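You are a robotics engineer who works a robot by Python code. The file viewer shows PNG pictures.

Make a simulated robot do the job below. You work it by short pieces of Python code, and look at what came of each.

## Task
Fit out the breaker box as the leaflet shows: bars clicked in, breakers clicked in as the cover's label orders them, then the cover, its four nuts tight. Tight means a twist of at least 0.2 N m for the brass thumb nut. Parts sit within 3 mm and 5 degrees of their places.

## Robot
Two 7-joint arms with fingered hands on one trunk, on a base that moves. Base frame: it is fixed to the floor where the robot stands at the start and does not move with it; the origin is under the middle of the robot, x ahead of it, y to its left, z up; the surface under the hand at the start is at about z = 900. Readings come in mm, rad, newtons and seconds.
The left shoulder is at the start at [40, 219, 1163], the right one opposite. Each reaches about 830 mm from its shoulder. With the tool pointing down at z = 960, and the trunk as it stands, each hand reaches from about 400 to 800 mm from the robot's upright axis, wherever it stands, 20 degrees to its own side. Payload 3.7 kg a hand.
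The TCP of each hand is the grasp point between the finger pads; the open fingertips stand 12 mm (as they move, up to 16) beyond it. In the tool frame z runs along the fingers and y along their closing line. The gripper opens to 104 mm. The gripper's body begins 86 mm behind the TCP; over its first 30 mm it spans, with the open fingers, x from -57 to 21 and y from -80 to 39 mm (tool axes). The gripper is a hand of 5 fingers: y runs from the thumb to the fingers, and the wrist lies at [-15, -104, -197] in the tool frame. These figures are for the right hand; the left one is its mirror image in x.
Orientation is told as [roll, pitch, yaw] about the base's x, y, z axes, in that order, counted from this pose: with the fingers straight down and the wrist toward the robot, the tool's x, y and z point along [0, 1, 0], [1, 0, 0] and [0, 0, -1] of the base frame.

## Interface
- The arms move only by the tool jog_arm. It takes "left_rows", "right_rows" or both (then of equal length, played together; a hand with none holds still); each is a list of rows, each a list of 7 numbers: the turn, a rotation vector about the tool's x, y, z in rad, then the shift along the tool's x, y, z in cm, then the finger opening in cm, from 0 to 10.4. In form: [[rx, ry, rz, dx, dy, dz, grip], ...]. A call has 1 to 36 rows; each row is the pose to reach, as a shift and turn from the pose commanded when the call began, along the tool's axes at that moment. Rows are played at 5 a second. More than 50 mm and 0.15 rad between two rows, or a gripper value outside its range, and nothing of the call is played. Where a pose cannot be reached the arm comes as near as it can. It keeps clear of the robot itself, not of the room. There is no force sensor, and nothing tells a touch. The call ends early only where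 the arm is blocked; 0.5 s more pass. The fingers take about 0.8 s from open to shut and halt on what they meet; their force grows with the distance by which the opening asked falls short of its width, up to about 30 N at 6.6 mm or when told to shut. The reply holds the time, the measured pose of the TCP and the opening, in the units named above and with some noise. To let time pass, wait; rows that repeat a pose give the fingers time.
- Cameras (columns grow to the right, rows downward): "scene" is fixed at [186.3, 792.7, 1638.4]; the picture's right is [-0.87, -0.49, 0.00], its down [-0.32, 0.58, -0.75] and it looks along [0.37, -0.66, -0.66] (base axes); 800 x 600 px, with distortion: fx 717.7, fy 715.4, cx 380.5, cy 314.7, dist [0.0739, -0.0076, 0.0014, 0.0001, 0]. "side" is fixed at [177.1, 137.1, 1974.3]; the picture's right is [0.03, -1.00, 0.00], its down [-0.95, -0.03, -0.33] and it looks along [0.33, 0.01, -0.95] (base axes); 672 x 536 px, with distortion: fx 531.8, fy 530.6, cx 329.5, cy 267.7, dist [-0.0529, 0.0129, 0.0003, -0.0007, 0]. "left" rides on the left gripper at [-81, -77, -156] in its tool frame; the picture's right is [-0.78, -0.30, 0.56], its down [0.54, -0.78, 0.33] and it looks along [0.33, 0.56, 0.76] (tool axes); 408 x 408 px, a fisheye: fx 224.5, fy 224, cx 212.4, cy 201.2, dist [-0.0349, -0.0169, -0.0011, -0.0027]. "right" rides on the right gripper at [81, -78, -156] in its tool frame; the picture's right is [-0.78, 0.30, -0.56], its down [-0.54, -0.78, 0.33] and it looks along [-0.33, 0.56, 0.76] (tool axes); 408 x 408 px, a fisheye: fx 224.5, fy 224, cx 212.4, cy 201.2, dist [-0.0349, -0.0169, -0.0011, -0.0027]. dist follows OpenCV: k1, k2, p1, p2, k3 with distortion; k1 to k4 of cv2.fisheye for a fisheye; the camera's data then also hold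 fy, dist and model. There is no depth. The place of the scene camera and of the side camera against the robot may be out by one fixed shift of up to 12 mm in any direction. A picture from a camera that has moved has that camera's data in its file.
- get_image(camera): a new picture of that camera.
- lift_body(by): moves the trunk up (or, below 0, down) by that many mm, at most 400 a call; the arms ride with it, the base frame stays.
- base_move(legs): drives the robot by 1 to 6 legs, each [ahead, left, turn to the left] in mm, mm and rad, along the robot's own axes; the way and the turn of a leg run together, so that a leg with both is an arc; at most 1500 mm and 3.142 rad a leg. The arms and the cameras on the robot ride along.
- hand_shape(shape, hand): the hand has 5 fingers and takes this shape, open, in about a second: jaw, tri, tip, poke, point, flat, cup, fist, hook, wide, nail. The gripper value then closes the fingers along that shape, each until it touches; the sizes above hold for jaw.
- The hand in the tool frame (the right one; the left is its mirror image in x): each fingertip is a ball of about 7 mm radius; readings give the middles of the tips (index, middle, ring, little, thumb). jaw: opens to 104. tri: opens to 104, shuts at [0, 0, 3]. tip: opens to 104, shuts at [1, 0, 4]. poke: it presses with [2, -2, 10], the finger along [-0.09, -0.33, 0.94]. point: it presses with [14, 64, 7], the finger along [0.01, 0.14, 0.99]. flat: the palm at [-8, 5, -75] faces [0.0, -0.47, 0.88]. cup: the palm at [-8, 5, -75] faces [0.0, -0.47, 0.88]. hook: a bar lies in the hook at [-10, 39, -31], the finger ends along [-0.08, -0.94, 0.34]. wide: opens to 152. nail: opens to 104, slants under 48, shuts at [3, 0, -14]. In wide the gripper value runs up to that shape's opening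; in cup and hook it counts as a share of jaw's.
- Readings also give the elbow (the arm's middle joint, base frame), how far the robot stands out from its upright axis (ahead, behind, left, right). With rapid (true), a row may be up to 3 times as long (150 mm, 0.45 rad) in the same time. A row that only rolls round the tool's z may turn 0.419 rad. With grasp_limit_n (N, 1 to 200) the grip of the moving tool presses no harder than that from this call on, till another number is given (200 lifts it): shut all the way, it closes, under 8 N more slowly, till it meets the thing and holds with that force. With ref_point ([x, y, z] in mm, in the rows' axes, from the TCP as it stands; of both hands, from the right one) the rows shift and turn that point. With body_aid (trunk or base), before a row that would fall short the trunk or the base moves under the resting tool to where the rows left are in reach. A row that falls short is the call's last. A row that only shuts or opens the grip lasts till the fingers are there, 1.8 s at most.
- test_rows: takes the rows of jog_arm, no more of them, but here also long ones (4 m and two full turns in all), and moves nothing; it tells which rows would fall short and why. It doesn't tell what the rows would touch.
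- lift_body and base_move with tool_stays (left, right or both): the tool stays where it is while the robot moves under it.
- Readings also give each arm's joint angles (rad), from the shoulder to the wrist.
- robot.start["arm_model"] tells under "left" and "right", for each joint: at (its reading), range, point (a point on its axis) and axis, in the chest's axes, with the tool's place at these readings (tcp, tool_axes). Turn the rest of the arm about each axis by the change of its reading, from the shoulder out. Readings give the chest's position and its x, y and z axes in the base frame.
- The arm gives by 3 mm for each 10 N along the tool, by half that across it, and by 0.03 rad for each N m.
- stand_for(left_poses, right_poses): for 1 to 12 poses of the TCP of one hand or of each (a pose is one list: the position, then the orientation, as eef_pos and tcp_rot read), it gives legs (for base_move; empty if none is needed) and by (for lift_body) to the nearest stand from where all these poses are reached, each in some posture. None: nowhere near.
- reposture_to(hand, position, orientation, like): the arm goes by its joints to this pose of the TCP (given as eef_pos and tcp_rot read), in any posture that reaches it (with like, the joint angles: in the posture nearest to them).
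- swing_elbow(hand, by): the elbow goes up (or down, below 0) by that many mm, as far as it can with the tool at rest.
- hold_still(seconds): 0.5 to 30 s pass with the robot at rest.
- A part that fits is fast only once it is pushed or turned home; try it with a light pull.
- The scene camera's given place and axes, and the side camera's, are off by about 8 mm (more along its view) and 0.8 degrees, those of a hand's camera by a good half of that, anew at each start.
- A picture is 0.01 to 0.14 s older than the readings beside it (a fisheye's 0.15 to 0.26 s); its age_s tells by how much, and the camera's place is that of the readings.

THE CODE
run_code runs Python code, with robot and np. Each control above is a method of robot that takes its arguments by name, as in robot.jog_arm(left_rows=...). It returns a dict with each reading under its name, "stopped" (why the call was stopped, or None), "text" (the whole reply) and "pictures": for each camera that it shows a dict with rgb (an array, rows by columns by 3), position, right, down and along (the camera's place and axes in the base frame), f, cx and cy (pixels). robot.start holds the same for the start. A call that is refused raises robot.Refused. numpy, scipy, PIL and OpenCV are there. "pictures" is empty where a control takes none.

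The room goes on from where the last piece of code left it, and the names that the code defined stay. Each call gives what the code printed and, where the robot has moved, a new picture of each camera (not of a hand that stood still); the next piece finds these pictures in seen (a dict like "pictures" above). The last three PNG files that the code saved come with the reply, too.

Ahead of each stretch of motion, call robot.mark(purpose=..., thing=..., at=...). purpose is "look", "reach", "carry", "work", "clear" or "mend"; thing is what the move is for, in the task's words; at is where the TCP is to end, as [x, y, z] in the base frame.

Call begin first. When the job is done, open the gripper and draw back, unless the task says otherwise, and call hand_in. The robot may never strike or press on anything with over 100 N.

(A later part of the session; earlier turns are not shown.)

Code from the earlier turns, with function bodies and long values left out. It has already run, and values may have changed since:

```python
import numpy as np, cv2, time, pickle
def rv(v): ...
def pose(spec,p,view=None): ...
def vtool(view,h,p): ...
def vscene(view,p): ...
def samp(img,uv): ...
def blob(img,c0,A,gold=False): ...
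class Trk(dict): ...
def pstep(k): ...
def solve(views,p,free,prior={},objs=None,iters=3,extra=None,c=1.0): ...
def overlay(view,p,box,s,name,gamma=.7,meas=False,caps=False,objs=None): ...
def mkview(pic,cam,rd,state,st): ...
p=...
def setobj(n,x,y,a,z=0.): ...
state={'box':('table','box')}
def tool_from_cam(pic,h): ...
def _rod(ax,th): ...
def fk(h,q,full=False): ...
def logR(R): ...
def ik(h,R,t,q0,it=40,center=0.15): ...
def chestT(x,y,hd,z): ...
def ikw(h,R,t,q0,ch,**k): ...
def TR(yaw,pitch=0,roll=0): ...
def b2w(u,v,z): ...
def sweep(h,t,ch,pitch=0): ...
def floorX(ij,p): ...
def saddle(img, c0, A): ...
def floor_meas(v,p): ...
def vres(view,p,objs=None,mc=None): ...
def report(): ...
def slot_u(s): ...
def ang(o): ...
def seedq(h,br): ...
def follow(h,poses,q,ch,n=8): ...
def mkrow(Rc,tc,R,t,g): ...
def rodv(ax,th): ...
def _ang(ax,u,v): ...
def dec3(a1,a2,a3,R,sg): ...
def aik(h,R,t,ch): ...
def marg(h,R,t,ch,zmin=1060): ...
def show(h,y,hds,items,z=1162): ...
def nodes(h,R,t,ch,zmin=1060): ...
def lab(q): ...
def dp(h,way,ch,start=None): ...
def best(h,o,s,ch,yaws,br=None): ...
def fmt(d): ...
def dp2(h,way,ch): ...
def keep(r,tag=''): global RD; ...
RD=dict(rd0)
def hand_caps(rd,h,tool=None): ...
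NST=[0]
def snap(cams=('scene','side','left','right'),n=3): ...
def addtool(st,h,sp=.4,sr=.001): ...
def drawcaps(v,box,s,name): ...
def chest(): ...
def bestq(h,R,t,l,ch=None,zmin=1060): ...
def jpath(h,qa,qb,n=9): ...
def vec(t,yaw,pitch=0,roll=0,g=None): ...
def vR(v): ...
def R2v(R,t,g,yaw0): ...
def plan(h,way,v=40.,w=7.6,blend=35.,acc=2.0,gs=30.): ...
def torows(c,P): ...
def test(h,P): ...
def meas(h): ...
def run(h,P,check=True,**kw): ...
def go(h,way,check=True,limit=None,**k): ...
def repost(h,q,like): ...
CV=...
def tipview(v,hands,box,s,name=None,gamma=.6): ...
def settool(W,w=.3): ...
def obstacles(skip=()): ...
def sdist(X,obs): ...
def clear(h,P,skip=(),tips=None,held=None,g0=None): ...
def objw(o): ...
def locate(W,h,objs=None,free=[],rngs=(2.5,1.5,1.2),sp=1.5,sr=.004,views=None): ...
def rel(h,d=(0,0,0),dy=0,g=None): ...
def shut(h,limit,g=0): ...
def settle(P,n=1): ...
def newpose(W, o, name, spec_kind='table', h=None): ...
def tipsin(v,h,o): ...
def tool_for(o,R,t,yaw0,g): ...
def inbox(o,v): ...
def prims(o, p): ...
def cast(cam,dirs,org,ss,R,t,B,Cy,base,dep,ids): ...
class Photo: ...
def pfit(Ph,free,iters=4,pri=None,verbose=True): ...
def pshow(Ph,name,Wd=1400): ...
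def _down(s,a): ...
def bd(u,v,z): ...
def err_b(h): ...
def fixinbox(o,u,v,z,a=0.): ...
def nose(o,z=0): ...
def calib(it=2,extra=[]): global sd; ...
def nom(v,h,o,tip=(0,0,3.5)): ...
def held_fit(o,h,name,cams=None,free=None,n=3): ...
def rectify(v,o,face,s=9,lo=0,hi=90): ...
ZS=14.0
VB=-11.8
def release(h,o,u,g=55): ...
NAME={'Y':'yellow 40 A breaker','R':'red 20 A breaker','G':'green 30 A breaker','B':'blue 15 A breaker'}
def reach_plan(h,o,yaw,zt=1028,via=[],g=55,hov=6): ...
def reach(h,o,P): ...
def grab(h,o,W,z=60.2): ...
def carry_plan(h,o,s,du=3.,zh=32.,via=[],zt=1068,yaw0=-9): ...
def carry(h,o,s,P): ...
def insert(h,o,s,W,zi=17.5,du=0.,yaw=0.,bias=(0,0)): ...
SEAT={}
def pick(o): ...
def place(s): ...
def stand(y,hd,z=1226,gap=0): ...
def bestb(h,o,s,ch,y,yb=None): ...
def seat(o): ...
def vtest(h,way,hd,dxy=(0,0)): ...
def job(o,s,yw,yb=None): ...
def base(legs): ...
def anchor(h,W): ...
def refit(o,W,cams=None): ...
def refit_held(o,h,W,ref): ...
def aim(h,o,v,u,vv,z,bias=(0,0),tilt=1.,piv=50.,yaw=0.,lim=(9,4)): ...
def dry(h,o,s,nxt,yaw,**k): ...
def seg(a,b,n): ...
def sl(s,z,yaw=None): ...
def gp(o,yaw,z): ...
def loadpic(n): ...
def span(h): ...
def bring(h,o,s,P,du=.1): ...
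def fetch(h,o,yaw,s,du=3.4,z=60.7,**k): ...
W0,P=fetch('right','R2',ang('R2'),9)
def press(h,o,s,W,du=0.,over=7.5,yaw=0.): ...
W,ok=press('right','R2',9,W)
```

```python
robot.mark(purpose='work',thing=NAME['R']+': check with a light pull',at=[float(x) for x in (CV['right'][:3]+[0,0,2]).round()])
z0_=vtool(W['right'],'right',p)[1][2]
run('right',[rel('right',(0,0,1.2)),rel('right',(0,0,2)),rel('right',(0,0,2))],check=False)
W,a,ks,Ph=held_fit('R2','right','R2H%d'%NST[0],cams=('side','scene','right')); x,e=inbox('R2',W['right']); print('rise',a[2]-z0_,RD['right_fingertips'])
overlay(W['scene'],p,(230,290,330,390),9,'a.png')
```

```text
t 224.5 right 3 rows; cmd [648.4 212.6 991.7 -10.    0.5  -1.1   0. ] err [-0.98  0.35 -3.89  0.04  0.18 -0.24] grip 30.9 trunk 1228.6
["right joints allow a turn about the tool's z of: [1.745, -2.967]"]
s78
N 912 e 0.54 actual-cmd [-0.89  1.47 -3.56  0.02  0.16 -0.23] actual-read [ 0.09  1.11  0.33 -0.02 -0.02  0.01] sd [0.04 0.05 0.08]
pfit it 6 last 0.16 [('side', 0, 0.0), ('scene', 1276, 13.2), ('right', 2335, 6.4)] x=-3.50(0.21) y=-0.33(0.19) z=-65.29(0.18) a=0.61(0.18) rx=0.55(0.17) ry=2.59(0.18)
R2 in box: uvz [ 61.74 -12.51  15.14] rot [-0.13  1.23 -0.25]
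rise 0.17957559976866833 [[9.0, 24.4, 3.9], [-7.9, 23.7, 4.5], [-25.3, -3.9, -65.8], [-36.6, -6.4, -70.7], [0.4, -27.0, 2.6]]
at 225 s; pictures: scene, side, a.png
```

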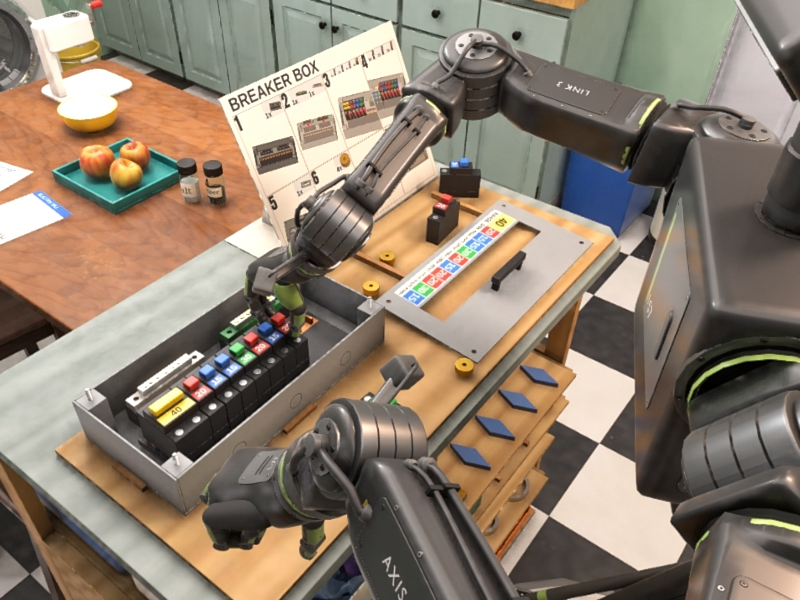

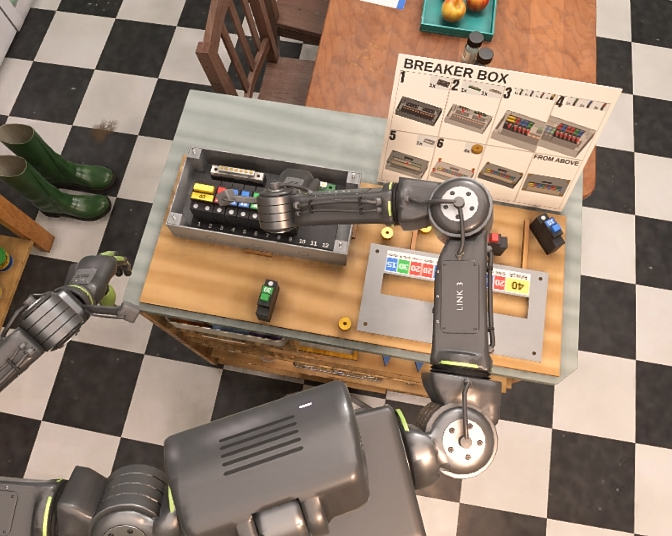

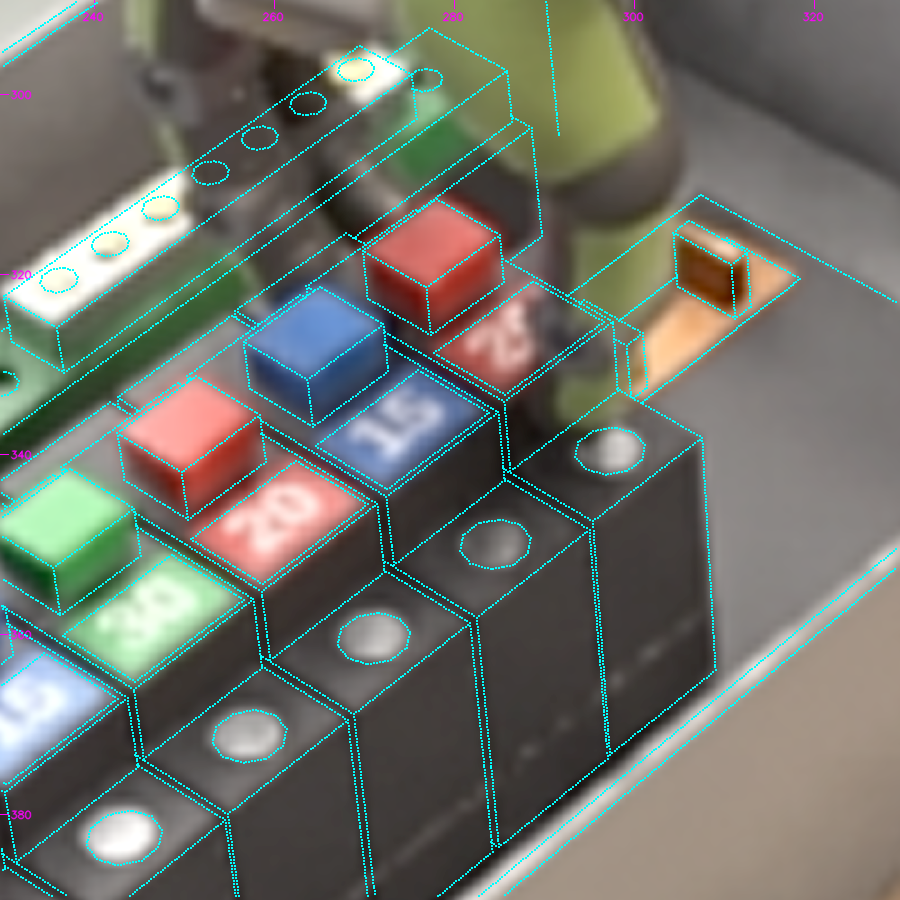

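```python
CVr=CV['right'].copy()
fixinbox('R2',slot_u(9),VB,ZS); robot.mark(purpose='clear',thing=NAME['R'],at=[float(x) for x in (CV['right'][:3]+[0,0,40]).round()])
run('right',[rel('right',(0,0,-2.8)),rel('right',(0,0,-2.8),g=55)],check=False); seat('R2'); p['R2F.z']=14.4; p['R2F.y']=-12
W0,P=fetch('right','R4',ang('R4'),10,z=60.4)
refit('R2',W0,('scene','side')); refit('B1',W0,('scene','side'));
```

```text
t 226.0 right 2 rows; cmd [648.4 212.6 988.9 -10.    0.5  -1.1  55. ] err [ 0.42 -0.95  0.41 -0.25  0.07 -0.19] grip 55.6 trunk 1228.5
["right joints allow a turn about the tool's z of: [1.745, -2.793]"]
t 230.2 right 16 rows; cmd [ 588.9 -194.8  976.6  -93.7    0.     0.    55. ] err [1.13 1.27 0.35 0.   0.17 0.11] grip 54.7 trunk 1232.0
["right joints allow a turn about the tool's z of: [0.698, -5.061]"]
[[8.8, 34.4, 4.5], [-8.9, 34.7, 4.1], [-25.0, -6.6, -55.8], [-36.2, -7.5, -62.3], [-1.0, -36.9, 3.0]] [1.765, 1.218, -1.995, 1.864, 1.187, -1.845, 2.51] [382.9, -296.6, 1249.0]
s79
N 402 e 0.60 actual-cmd [2.33 1.42 0.51 0.03 0.14 0.27] actual-read [ 1.2   0.16  0.16  0.02 -0.04  0.16] sd [0.08 0.11 0.12]
nominal (array([-1.06, -1.3 , 66.01]), np.float64(0.027610337828535125))
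t 231.1 right 3 rows; cmd [ 587.7 -196.2  971.   -93.7    0.     0.    55. ] err [-0.72  0.8   1.57  0.03  0.06  0.11] grip 54.7 trunk 1232.1
["right joints allow a turn about the tool's z of: [0.698, -5.061]"]
t 232.6 right 1 rows; cmd [ 587.7 -196.2  971.   -93.7    0.     0.     0. ] err [-0.22  1.    1.37  0.09  0.06  0.  ] grip 31.4 trunk 1232.0
["right joints allow a turn about the tool's z of: [0.698, -5.061]"]
[[8.9, 24.1, 3.7], [-8.6, 23.3, 3.7], [-25.3, -7.4, -61.2], [-36.3, -7.1, -67.3], [-0.4, -26.0, 3.4]]
tip span 49.7
t 233.8 right 4 rows; cmd [ 587.7 -196.2  983.   -93.7    0.     0.     0. ] err [0.88 0.1  0.47 0.09 0.17 0.  ] grip 31.4 trunk 1232.0
["right joints allow a turn about the tool's z of: [0.698, -5.061]"]
[[8.9, 24.1, 3.7], [-8.6, 23.3, 3.7], [-25.0, -4.6, -65.3], [-36.8, -5.3, -69.7], [-0.4, -26.0, 3.4]]
s80
N 324 e 0.61 actual-cmd [1.01 1.56 0.57 0.04 0.27 0.33] actual-read [ 0.13  1.46  0.1  -0.04  0.09  0.33] sd [0.1  0.18 0.13]
pfit it 4 last 0.04 [('scene', 1213, 13.8), ('side', 307, 9.0), ('right', 3237, 7.0)] x=-0.12(0.07) y=-0.32(0.10) z=-64.46(0.09) a=0.05(0.09) rx=-0.20(0.12) ry=0.05(0.10)
above board 11.499572491476215
clear(20 rows): HELD-R2 5.3@18, HELD-box 9.9@18, idx3-R2 10.1@18
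every row is in reach
pfit it 4 last 0.04 [('scene', 1637, 11.5), ('side', 1036, 10.0)] x=63.70(0.10) y=-11.30(0.11) z=14.33(0.08) a=-0.78(0.10) rx=0.40(0.10) ry=0.12(0.11)
pfit it 6 last 0.02 [('scene', 1696, 11.2), ('side', 940, 9.9)] x=38.28(0.15) y=-11.25(0.11) z=14.48(0.08) a=-0.27(0.10) rx=0.60(0.10) ry=0.05(0.14)
at 234 s; pictures: scene, right, side, a.png
```

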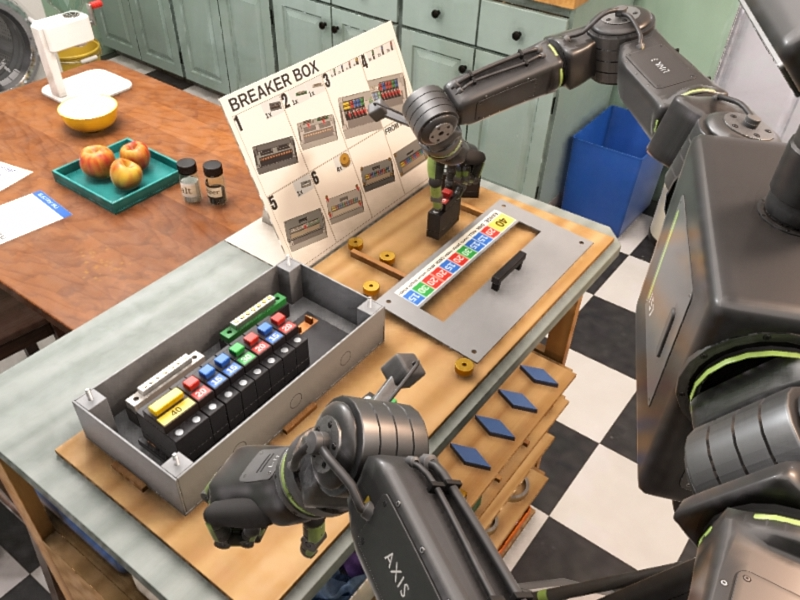

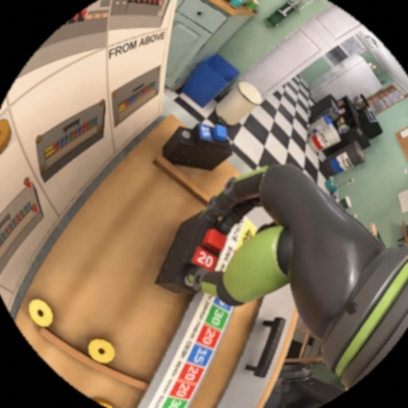

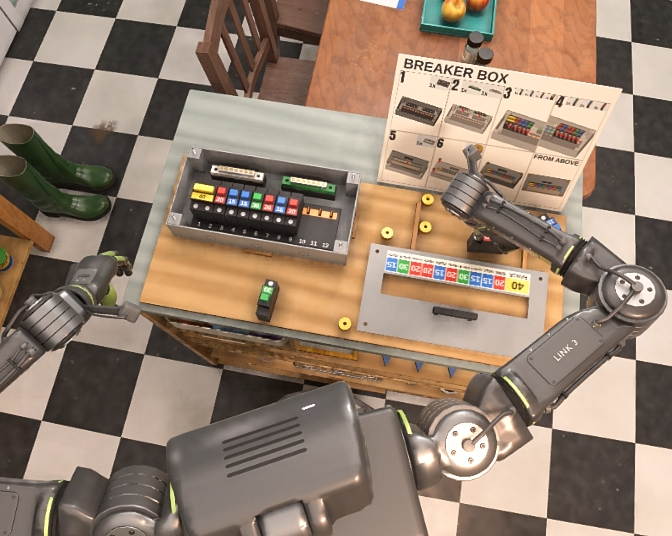

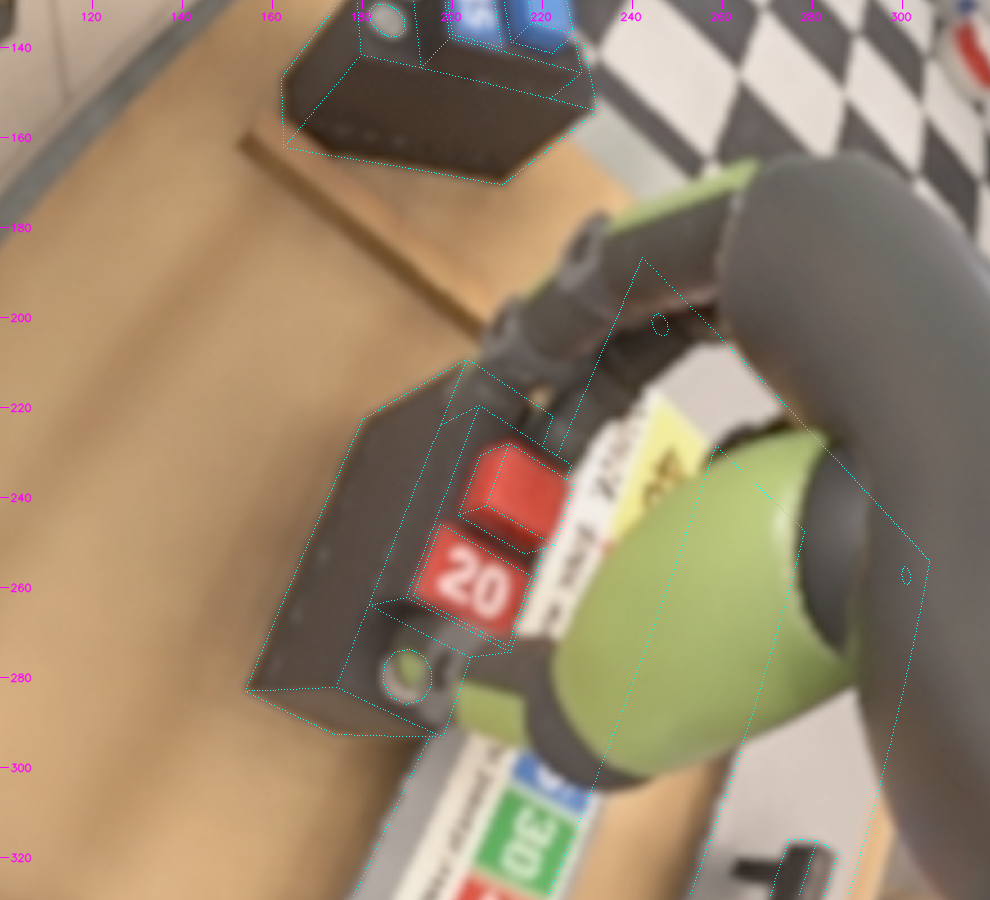

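```python
W=bring('right','R4',10,P)
```

```text
t 238.5 right 20 rows; cmd [ 641.5  185.9 1003.8   -9.1   -0.2   -0.1    0. ] err [-0.51 -0.75 -0.5   0.13 -0.02 -0.29] grip 31.0 trunk 1230.8
["right joints allow a turn about the tool's z of: [1.92, -3.316]"]
[[8.9, 24.1, 3.7], [-9.7, 24.4, 4.0], [-24.7, -5.1, -65.4], [-36.8, -5.3, -69.7], [-0.4, -26.0, 3.4]] [1.773, 0.468, -1.918, 1.789, 1.042, -1.41, 1.826] [499.2, -91.8, 1283.0]
s81
N 761 e 0.52 actual-cmd [-0.96  1.23  0.62  0.3   0.24 -0.25] actual-read [-0.45  1.99  1.13  0.16  0.27  0.04] sd [0.06 0.07 0.09]
pfit it 6 last 0.17 [('scene', 1712, 11.4), ('side', 0, 0.0), ('right', 3139, 6.3)] x=-0.43(0.17) y=-0.31(0.15) z=-62.50(0.13) a=-0.26(0.17) rx=0.33(0.15) ry=-0.39(0.16)
R4 in box: uvz [ 91.39 -14.4   34.28] rot [ 0.29 -0.69 -0.02]
R4 in box: uvz [ 91.39 -14.4   34.28] rot [ 0.29 -0.69 -0.02]
slot 88.89999999999999
corr [ 3.13  1.16 -5.81  0.02  0.29  0.69  0.  ]
t 240.0 right 7 rows; cmd [644.6 187.  987.   -9.1   0.1   0.6   0. ] err [-1.74 -1.31  0.01  0.11  0.26 -0.01] grip 31.0 trunk 1230.8
["right joints allow a turn about the tool's z of: [1.92, -3.316]"]
[ 1.57 -1.51  0.01]
s82
N 885 e 0.52 actual-cmd [-0.75  0.11 -0.02  0.29  0.25  0.05] actual-read [ 0.98  1.42 -0.03  0.18 -0.01  0.06] sd [0.04 0.05 0.08]
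pfit it 6 last 0.47 [('side', 0, 0.0), ('scene', 1339, 12.9), ('right', 2535, 6.8)] x=-1.90(0.25) y=-0.06(0.22) z=-63.52(0.18) a=0.14(0.22) rx=0.19(0.21) ry=1.16(0.23)
R4 in box: uvz [ 88.26 -11.19  15.84] rot [-0.15  1.85  0.39]
[[8.9, 24.1, 3.7], [-9.7, 24.4, 4.0], [-24.7, -5.1, -65.4], [-36.8, -5.3, -69.7], [-0.4, -26.0, 3.4]]
at 240 s; pictures: scene, right, side, a.png, b.png
```

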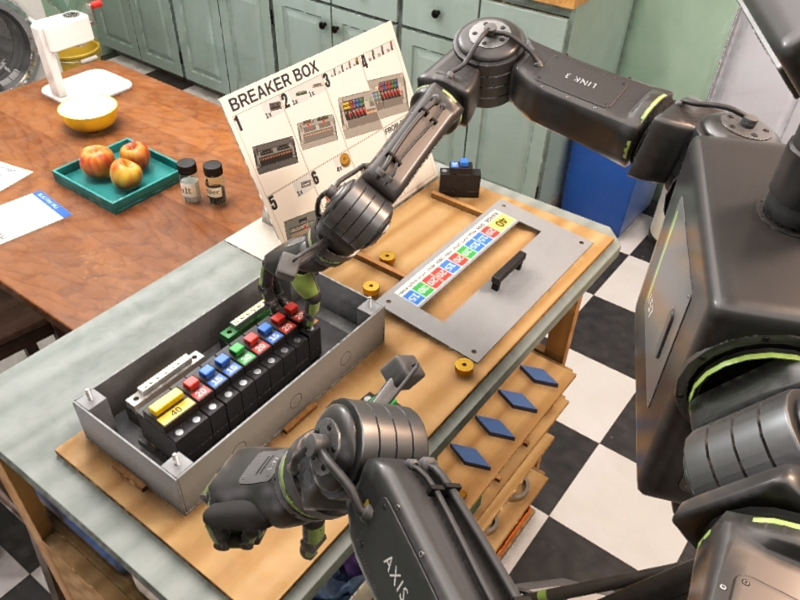

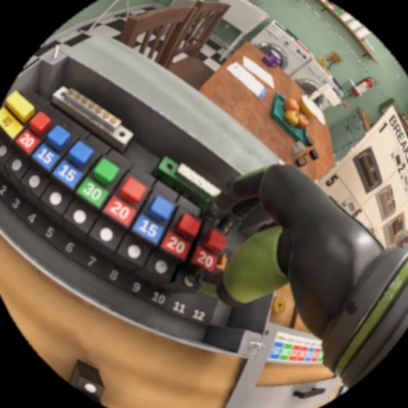

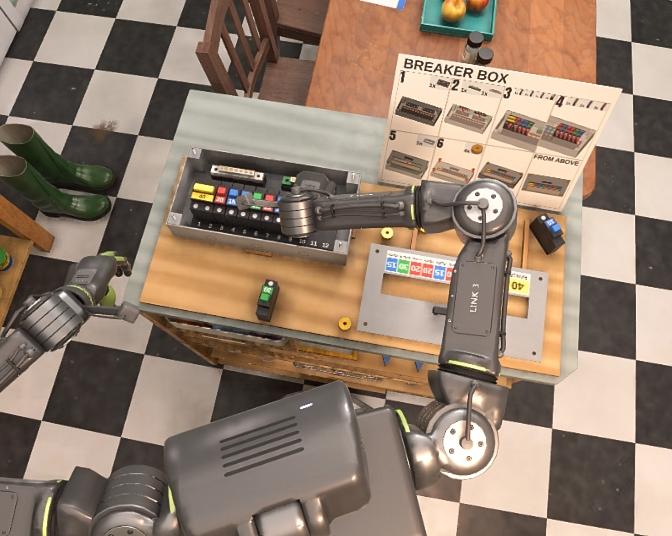

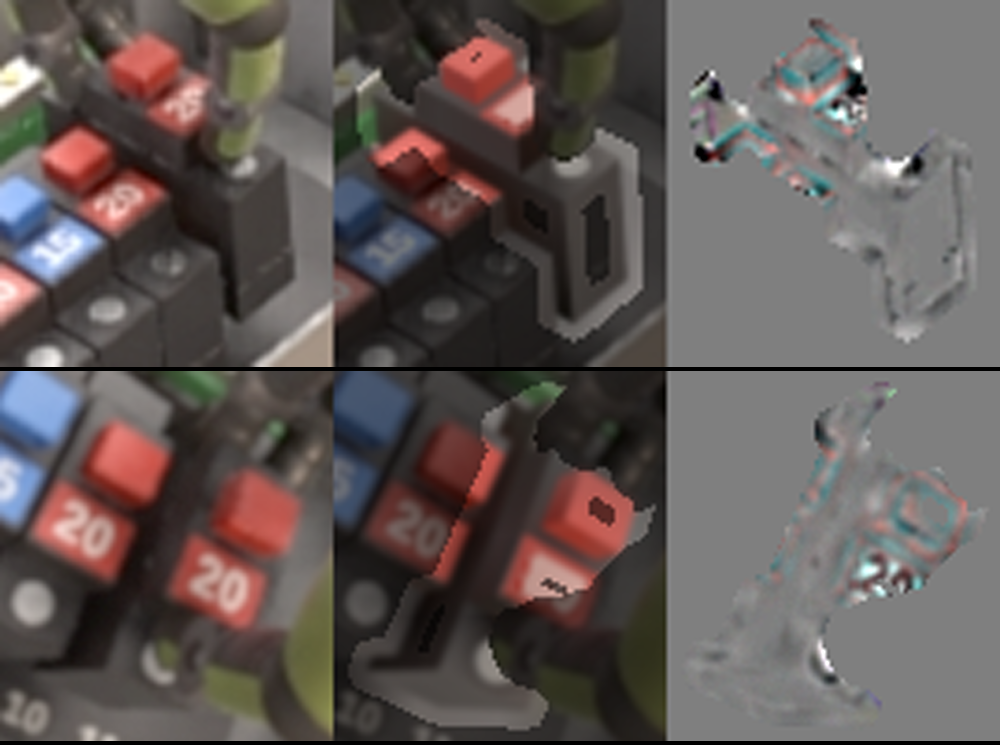

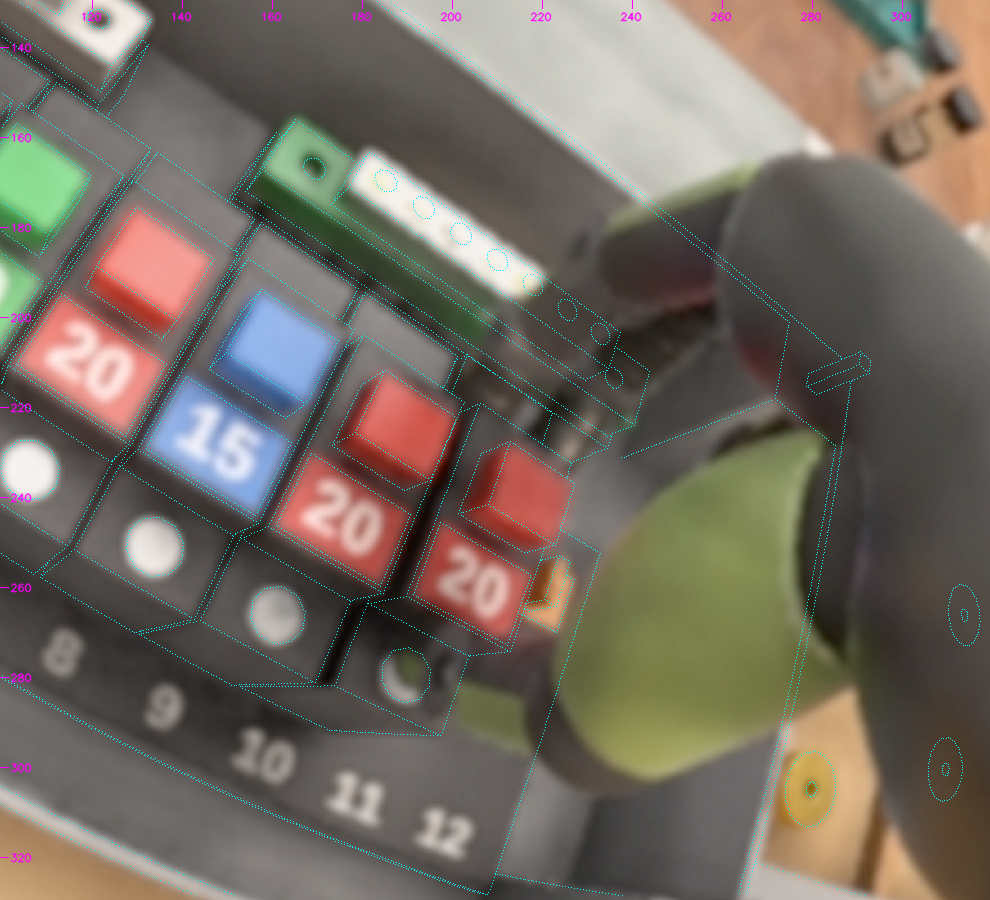

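```python
W,ok=press('right','R4',10,W,du=-.2); print(ok,RD['right_fingertips'])
dry('right','R4',10,'G2',ang('G2'))
```

```text
R4 in box: uvz [ 88.26 -11.19  15.84] rot [-0.15  1.85  0.39]
corr [-0.55  1.44 -0.97 -0.39  0.    0.    0.  ]
t 241.4 right 6 rows; cmd [644.1 188.4 977.7  -9.5   0.1   0.6   0. ] err [ 0.41 -0.55  7.05 -0.12 -0.03  0.16] grip 31.0 trunk 1230.9
["right joints allow a turn about the tool's z of: [1.92, -1.222]"]
pressed [0.48 0.49 7.05]
s83
N 890 e 0.54 actual-cmd [-0.34  0.59  7.52  0.07  0.01  0.17] actual-read [-0.75  1.14  0.48  0.2   0.04  0.01] sd [0.04 0.06 0.08]
hand height over board 77.53 (expected 77.52), push 25.1 N
t 242.7 right 6 rows; cmd [644.1 188.4 987.8  -9.5   0.1   0.6   0. ] err [-0.19  0.85 -2.48  0.05  0.26 -0.18] grip 31.1 trunk 1228.9
["right joints allow a turn about the tool's z of: [1.92, -3.316]"]
s84
N 877 e 0.53 actual-cmd [-0.56  0.65 -1.98  0.13  0.28 -0.07] actual-read [-0.37 -0.2   0.5   0.08  0.02  0.11] sd [0.04 0.06 0.08]
pfit it 6 last 0.13 [('side', 0, 0.0), ('scene', 1287, 13.3), ('right', 2455, 6.6)] x=-1.08(0.19) y=-0.65(0.13) z=-63.47(0.15) a=0.52(0.23) rx=0.01(0.13) ry=0.75(0.15)
R4 in box: uvz [ 87.3  -12.46  14.7 ] rot [-0.34  1.32  0.21]
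rise 0.62 pull 6.6 N
top at [ 88.57 -12.13  14.69] slot 88.89999999999999
True [[8.0, 24.0, 4.3], [-9.2, 24.4, 4.0], [-25.6, -3.9, -64.7], [-36.8, -5.3, -69.7], [-1.1, -27.1, 2.8]]
clear(26 rows): idx3-G2 8.1@24, mid3-G2 8.4@24, thumb3-G2 8.6@24, idx3-R4 11.3@0, mid3-R4 11.8@0, thumb3-R4 12.4@0
every row is in reach
26 [[ 644.1  188.4  998.6   -8.6    0.1    0.5   55. ]
 [ 623.5  196.5 1027.5   12.6    0.     0.    55. ]
 [ 597.3  206.7 1027.    36.9    0.     0.    55. ]
 [ 456.7  261.5  984.5  167.2    0.     0.    55. ]
 [ 456.7  261.5  976.6  167.2    0.     0.    55. ]]
at 243 s; pictures: scene, side
```

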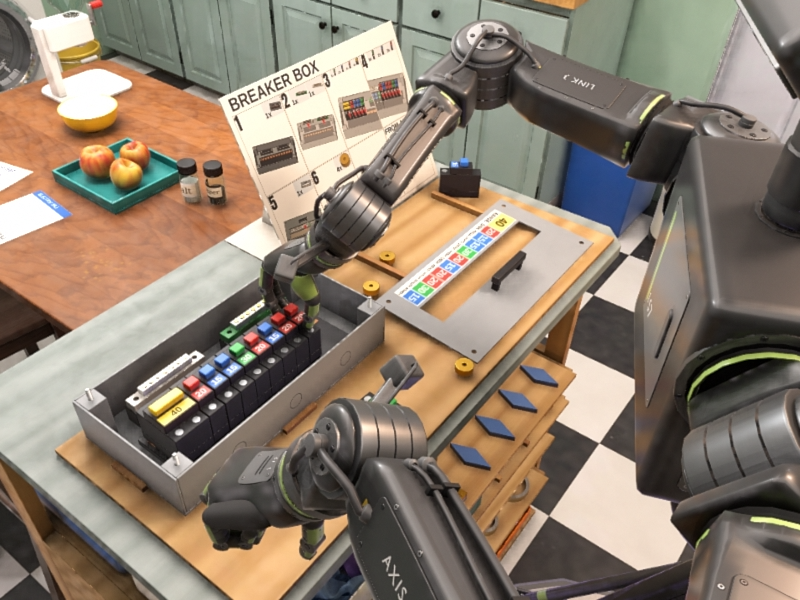

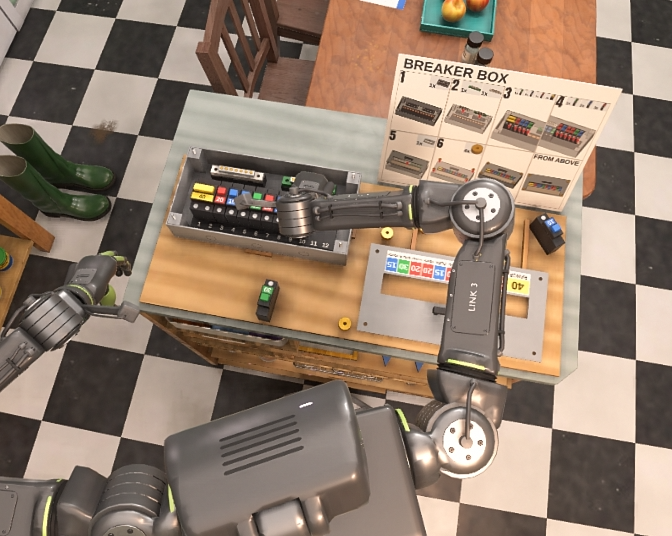

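```python
release('right','R4',slot_u(10)); seat('R4'); p['R4F.z']=14.3
W0,P=fetch('right','G2',ang('G2'),11,z=60.4)
refit('R4',W0,('scene','side'));
```

```text
t 243.4 right 1 rows; cmd [644.1 188.4 986.8  -9.5   0.1   0.6  55. ] err [-0.79 -0.55  0.32  0.05  0.14 -0.13] grip 42.0 trunk 1229.9
["right joints allow a turn about the tool's z of: [1.92, -3.316]"]
t 248.9 right 26 rows; cmd [456.7 261.5 976.6 167.2   0.    0.   55. ] err [ 0.84 -1.55 -2.55  0.06 -0.17  0.06] grip 55.5 trunk 1230.4
["right joints allow a turn about the tool's z of: [3.84, -1.92]"]
[[8.1, 34.4, 4.1], [-9.0, 34.9, 4.2], [-25.4, -6.9, -55.2], [-36.6, -7.3, -61.7], [-0.4, -35.7, 3.6]] [1.487, 0.29, -1.641, 1.492, 2.149, -1.424, -1.548] [508.3, -37.0, 1206.1]
s85
N 293 e 0.52 actual-cmd [ 0.36  0.51 -0.47  0.25 -0.45  0.02] actual-read [-0.48  2.05  2.07  0.19 -0.28 -0.04] sd [0.14 0.18 0.26]
nominal (array([ 0.31,  1.16, 65.03]), np.float64(0.24945338182064733))
t 249.8 right 3 rows; cmd [457.5 261.  972.  166.9   0.    0.   55. ] err [ 1.28  0.06 -1.92  0.31 -0.06  0.06] grip 55.5 trunk 1229.7
["right joints allow a turn about the tool's z of: [3.84, -1.92]"]
t 251.3 right 1 rows; cmd [457.5 261.  972.  166.9   0.    0.    0. ] err [ 1.18  0.06 -1.92  0.31 -0.06  0.06] grip 32.0 trunk 1229.7
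["right joints allow a turn about the tool's z of: [3.84, -1.92]"]
[[8.3, 23.9, 4.2], [-10.0, 23.7, 4.0], [-25.0, -6.9, -59.9], [-36.6, -8.6, -65.6], [0.7, -27.1, 3.0]]
tip span 50.9
t 252.4 right 4 rows; cmd [457.5 261.  984.  166.9   0.    0.    0. ] err [ 0.08  0.46 -0.72  0.2  -0.17  0.06] grip 31.6 trunk 1229.7
["right joints allow a turn about the tool's z of: [3.84, -1.92]"]
[[8.3, 23.9, 4.2], [-10.0, 23.7, 4.0], [-24.7, -5.6, -65.6], [-37.5, -5.9, -71.3], [0.2, -26.4, 3.1]]
s86
N 213 e 0.49 actual-cmd [-1.32  0.09 -1.7   0.48 -0.31 -0.12] actual-read [-1.4  -0.38 -0.98  0.29 -0.13 -0.18] sd [0.23 0.22 0.35]
pfit it 5 last 0.03 [('scene', 0, 0.0), ('side', 515, 13.4), ('right', 2981, 8.7)] x=0.56(0.09) y=-0.61(0.11) z=-63.82(0.20) a=-1.49(0.14) rx=0.15(0.15) ry=-0.12(0.12)
above board 10.85468296476995
clear(29 rows): HELD-R4 5.2@27, idx3-R4 8.8@27, HELD-box 9.9@27
every row is in reach
pfit it 6 last 0.09 [('scene', 1346, 11.2), ('side', 0, 0.0)] x=87.94(0.29) y=-11.74(0.27) z=15.03(0.26) a=0.57(0.19) rx=0.60(0.15) ry=0.64(0.19)
at 252 s; pictures: scene, right, side, a.png
```

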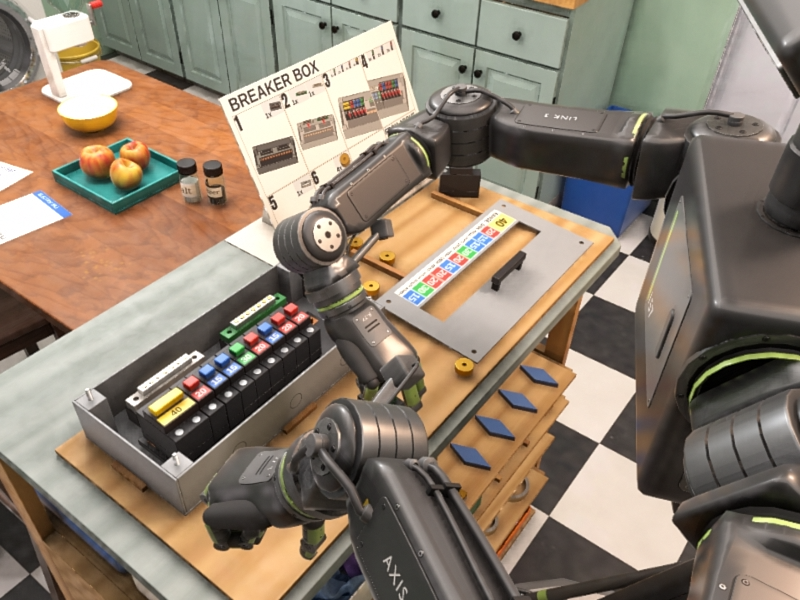

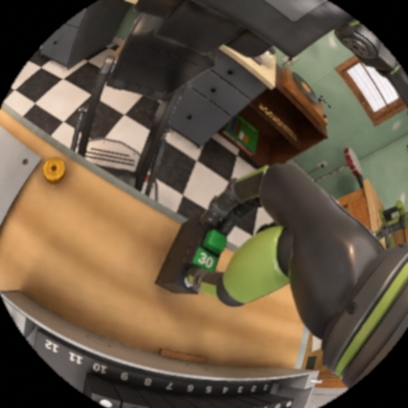

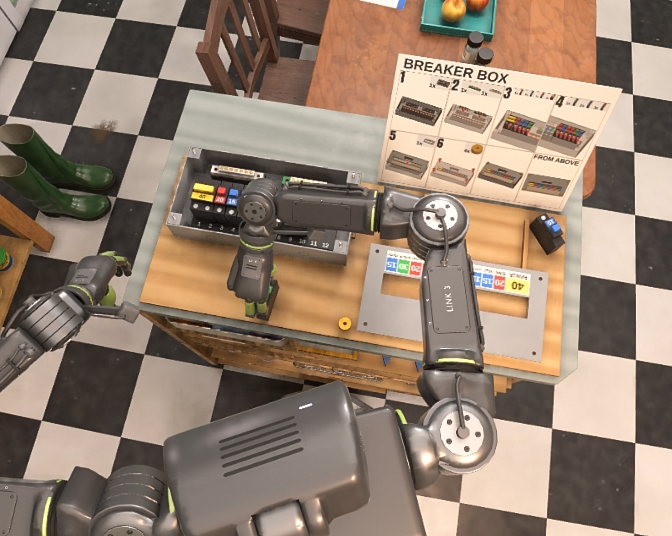

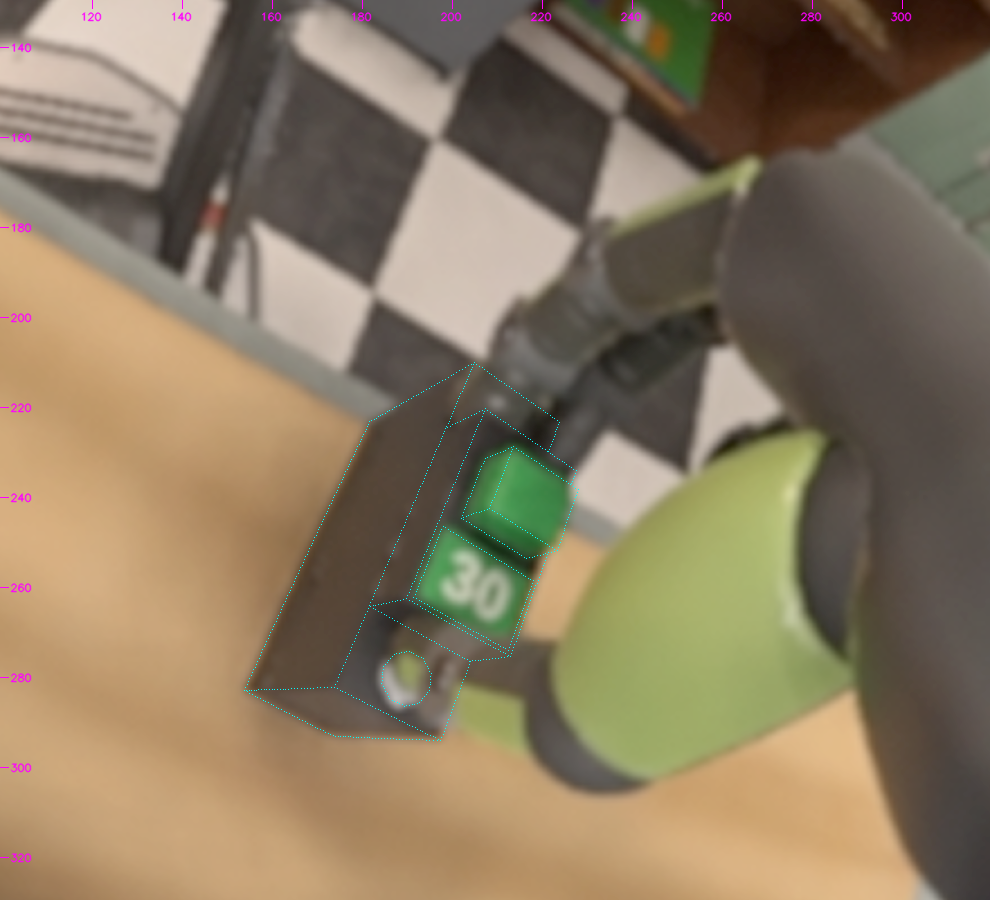

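```python
p.update({'R4F.x':88.8,'R4F.y':-11.7,'R4F.z':14.4,'R4F.ry':.003})
p[state['G2'][1]+'.a']*=.5
P=carry_plan('right','G2',11,du=4.); clear('right',P,held='G2')
W=bring('right','G2',11,P)
```

```text
clear(29 rows): HELD-R4 5.3@27, idx3-R4 9.0@27, HELD-box 9.5@27
t 258.4 right 29 rows; cmd [ 638.2  160.6 1003.2   -8.3    0.1    0.1    0. ] err [-0.86 -0.66 -0.86  0.36 -0.09  0.11] grip 30.6 trunk 1229.4
["right joints allow a turn about the tool's z of: [2.094, -1.047]"]
[[8.3, 23.9, 4.2], [-8.5, 24.3, 4.1], [-24.5, -3.7, -66.0], [-37.5, -5.9, -71.3], [1.0, -26.5, 3.3]] [1.89, 0.513, -2.073, 1.868, 1.079, -1.288, 1.868] [486.0, -109.4, 1310.4]
s87
N 694 e 0.54 actual-cmd [-1.05  1.11  2.14  0.39  0.09  0.1 ] actual-read [-0.18  1.77  3.01  0.03  0.18 -0.01] sd [0.07 0.08 0.1 ]
pfit it 6 last 0.21 [('scene', 1701, 11.7), ('side', 0, 0.0), ('right', 3083, 6.3)] x=0.50(0.15) y=-0.63(0.14) z=-66.48(0.13) a=-1.21(0.14) rx=-0.72(0.15) ry=0.76(0.14)
G2 in box: uvz [117.38 -14.32  31.18] rot [-0.96  0.97 -0.08]
G2 in box: uvz [117.38 -14.32  31.18] rot [-0.96  0.97 -0.08]
slot 114.3
corr [ 2.07  3.8  -2.65  0.07 -0.95 -0.98  0.  ]
t 259.8 right 7 rows; cmd [640.2 164.4 989.5  -8.3  -0.8  -0.9   0. ] err [-0.13 -1.35  0.39  0.18  0.4  -0.11] grip 30.7 trunk 1230.4
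["right joints allow a turn about the tool's z of: [1.92, -1.047]"]
[1.36 0.08 0.39]
s88
N 816 e 0.54 actual-cmd [-0.27  0.18  0.95  0.39  0.44  0.04] actual-read [-0.13  1.54  0.56  0.21  0.04  0.15] sd [0.05 0.06 0.08]
pfit it 6 last 0.24 [('side', 0, 0.0), ('scene', 1222, 10.4), ('right', 2207, 6.3)] x=-1.47(0.22) y=-0.43(0.19) z=-64.02(0.24) a=-0.23(0.22) rx=0.31(0.21) ry=1.03(0.17)
G2 in box: uvz [113.3  -11.1   18.78] rot [0.67 0.21 0.99]
[[8.3, 23.9, 4.2], [-8.5, 23.8, 4.3], [-24.5, -3.7, -66.0], [-37.5, -5.9, -71.3], [1.0, -26.5, 3.3]]
at 260 s; pictures: scene, right, side, a.png, b.png
```

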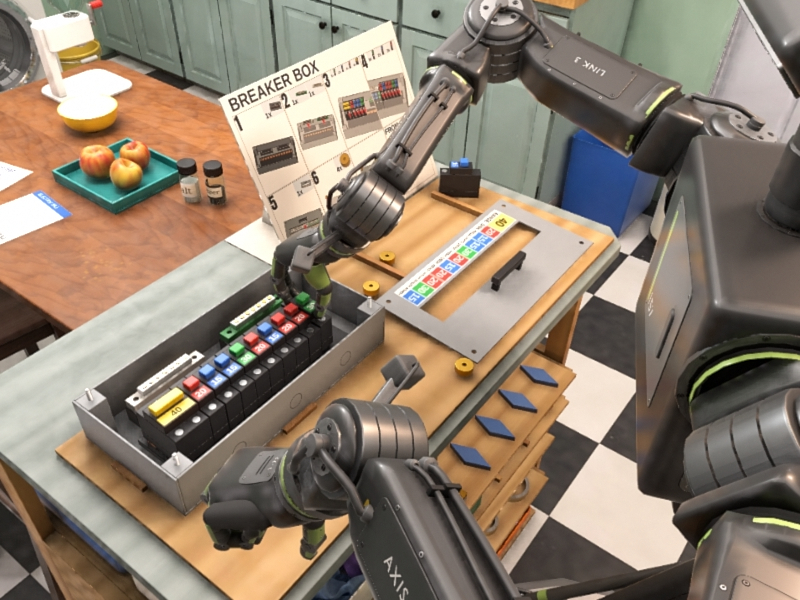

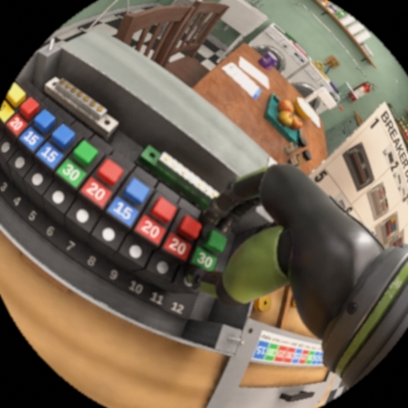

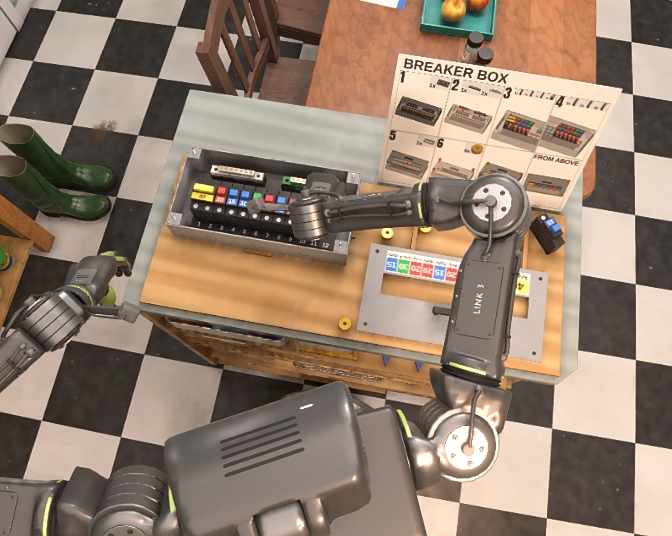

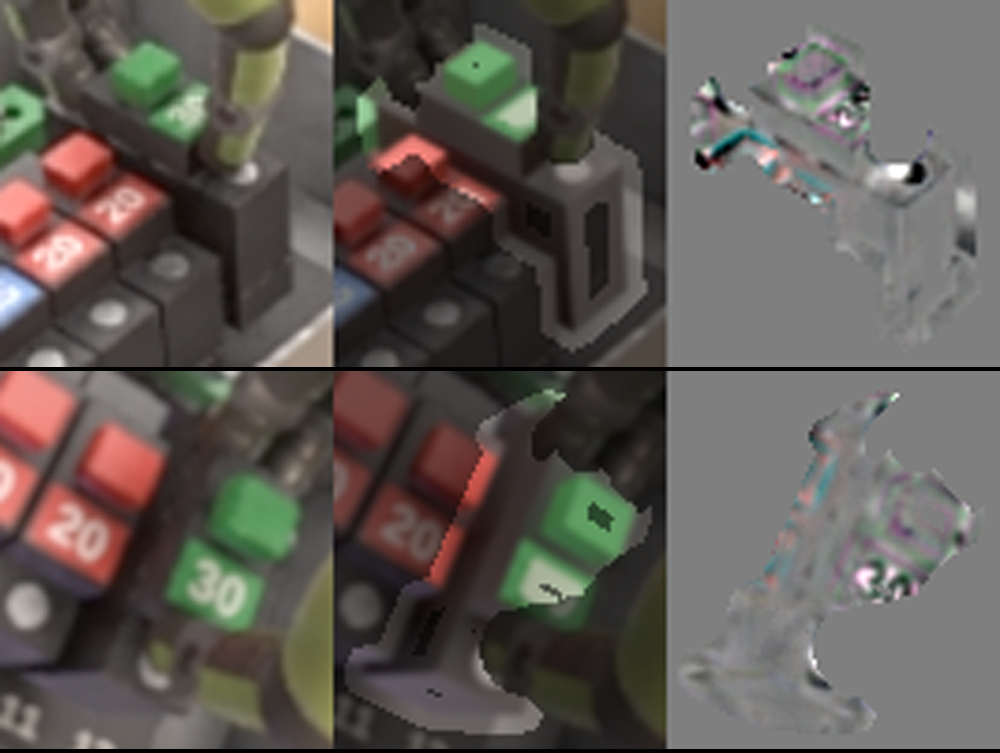

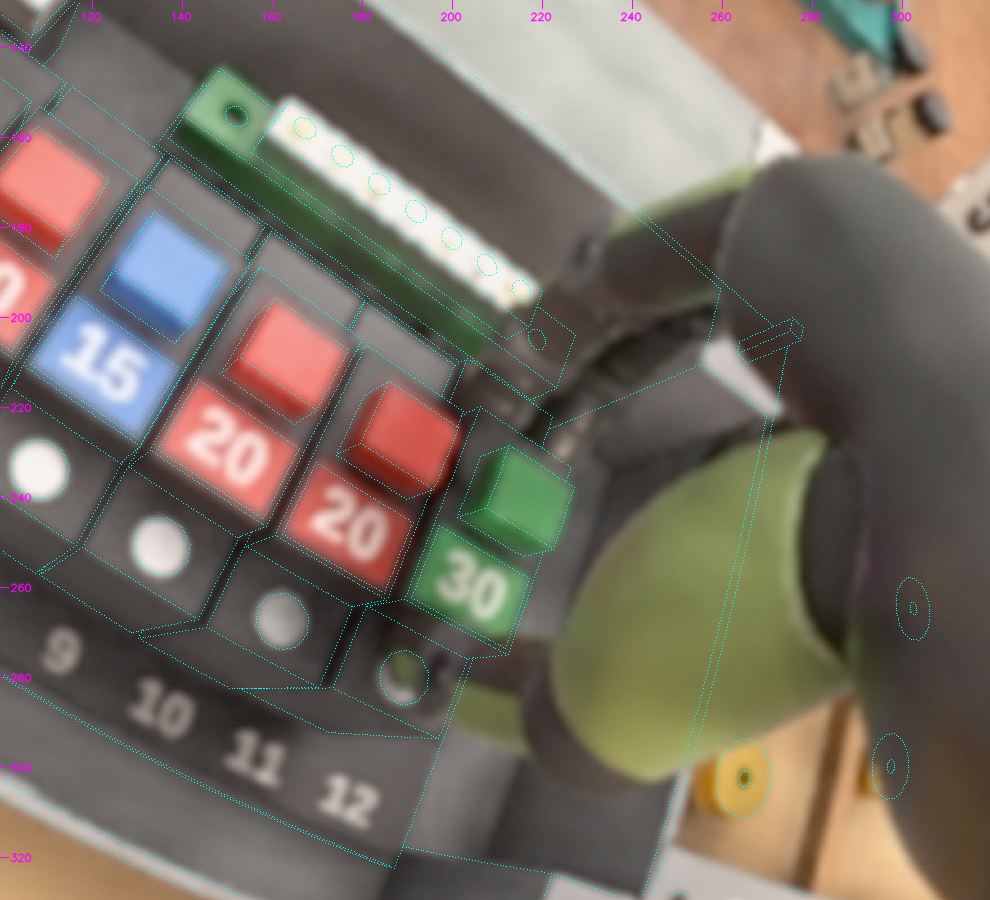

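```python
W,ok=press('right','G2',11,W,du=-.3,yaw=.3); print(ok,RD['right_fingertips'])
dry('right','G2',11,'B4',ang('B4')); dry('right','G2',11,'B4',ang('B4')+180)
```

```text
G2 in box: uvz [113.3  -11.1   18.78] rot [0.67 0.21 0.99]
corr [-0.14 -0.49 -1.   -0.69  0.    0.    0.  ]
t 261.3 right 7 rows; cmd [640.1 163.9 977.2  -8.9  -0.8  -0.9   0. ] err [ 0.11  0.63  7.47 -0.17 -0.    0.29] grip 30.7 trunk 1230.4
["right joints allow a turn about the tool's z of: [1.745, -1.047]"]
pressed [-0.64  0.01  7.47]
s89
N 849 e 0.57 actual-cmd [-0.39  0.85  8.03  0.07  0.21  0.41] actual-read [-0.5   0.21  0.56  0.24  0.22  0.12] sd [0.04 0.06 0.08]
hand height over board 77.61 (expected 78.02), push 26.8 N
t 262.6 right 6 rows; cmd [640.1 163.9 987.9  -8.9  -0.8  -0.9   0. ] err [-0.39 -1.27 -1.16 -0.11  0.28 -0.05] grip 30.7 trunk 1231.5
["right joints allow a turn about the tool's z of: [2.094, -1.047]"]
s90
N 842 e 0.56 actual-cmd [-0.63  0.39 -1.74  0.11  0.42  0.1 ] actual-read [-0.24  1.66 -0.59  0.22  0.14  0.16] sd [0.04 0.06 0.08]
pfit it 6 last 0.11 [('side', 0, 0.0), ('scene', 1224, 12.5), ('right', 2254, 6.1)] x=-2.14(0.18) y=-0.62(0.15) z=-63.73(0.19) a=1.03(0.18) rx=-0.09(0.17) ry=1.94(0.16)
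G2 in box: uvz [112.91 -11.72  14.72] rot [0.27 1.17 1.27]
rise 0.86 pull 5.8 N
top at [114.03 -11.98  14.7 ] slot 114.3
True [[8.3, 23.9, 4.2], [-8.5, 24.1, 4.9], [-24.5, -3.7, -66.0], [-37.5, -5.9, -71.3], [0.2, -25.9, 3.1]]
clear(23 rows): mid3-B4 7.5@21, idx3-B4 8.2@21, thumb3-B4 8.3@21, thumb3-G2 11.0@0, mid3-G2 11.2@0, idx3-G2 11.5@0
every row is in reach
23 [[ 640.1  163.9  998.3   -9.8   -0.6   -0.6   55. ]
 [ 637.2  102.7 1027.5  -29.5    0.     0.    55. ]
 [ 633.4   21.4 1026.8  -52.9    0.     0.    55. ]
 [ 616.9 -327.8  984.2 -153.3    0.     0.    55. ]
 [ 616.9 -327.8  976.6 -153.3    0.     0.    55. ]]
clear(18 rows): idx3-B4 7.2@16, mid3-B4 7.3@16, thumb3-B4 8.4@16, thumb3-G2 10.9@0, idx3-G2 11.3@0, mid3-G2 11.4@0
every row is in reach
18 [[ 640.1  163.9  998.2   -8.1   -0.6   -0.6   55. ]
 [ 636.1   79.4 1027.3   -0.3    0.     0.    55. ]
 [ 630.8  -33.9 1026.4    7.2    0.     0.    55. ]
 [ 616.9 -327.8  984.2   26.7    0.     0.    55. ]
 [ 616.9 -327.8  976.6   26.7    0.     0.    55. ]]
at 263 s; pictures: scene, right, side
```

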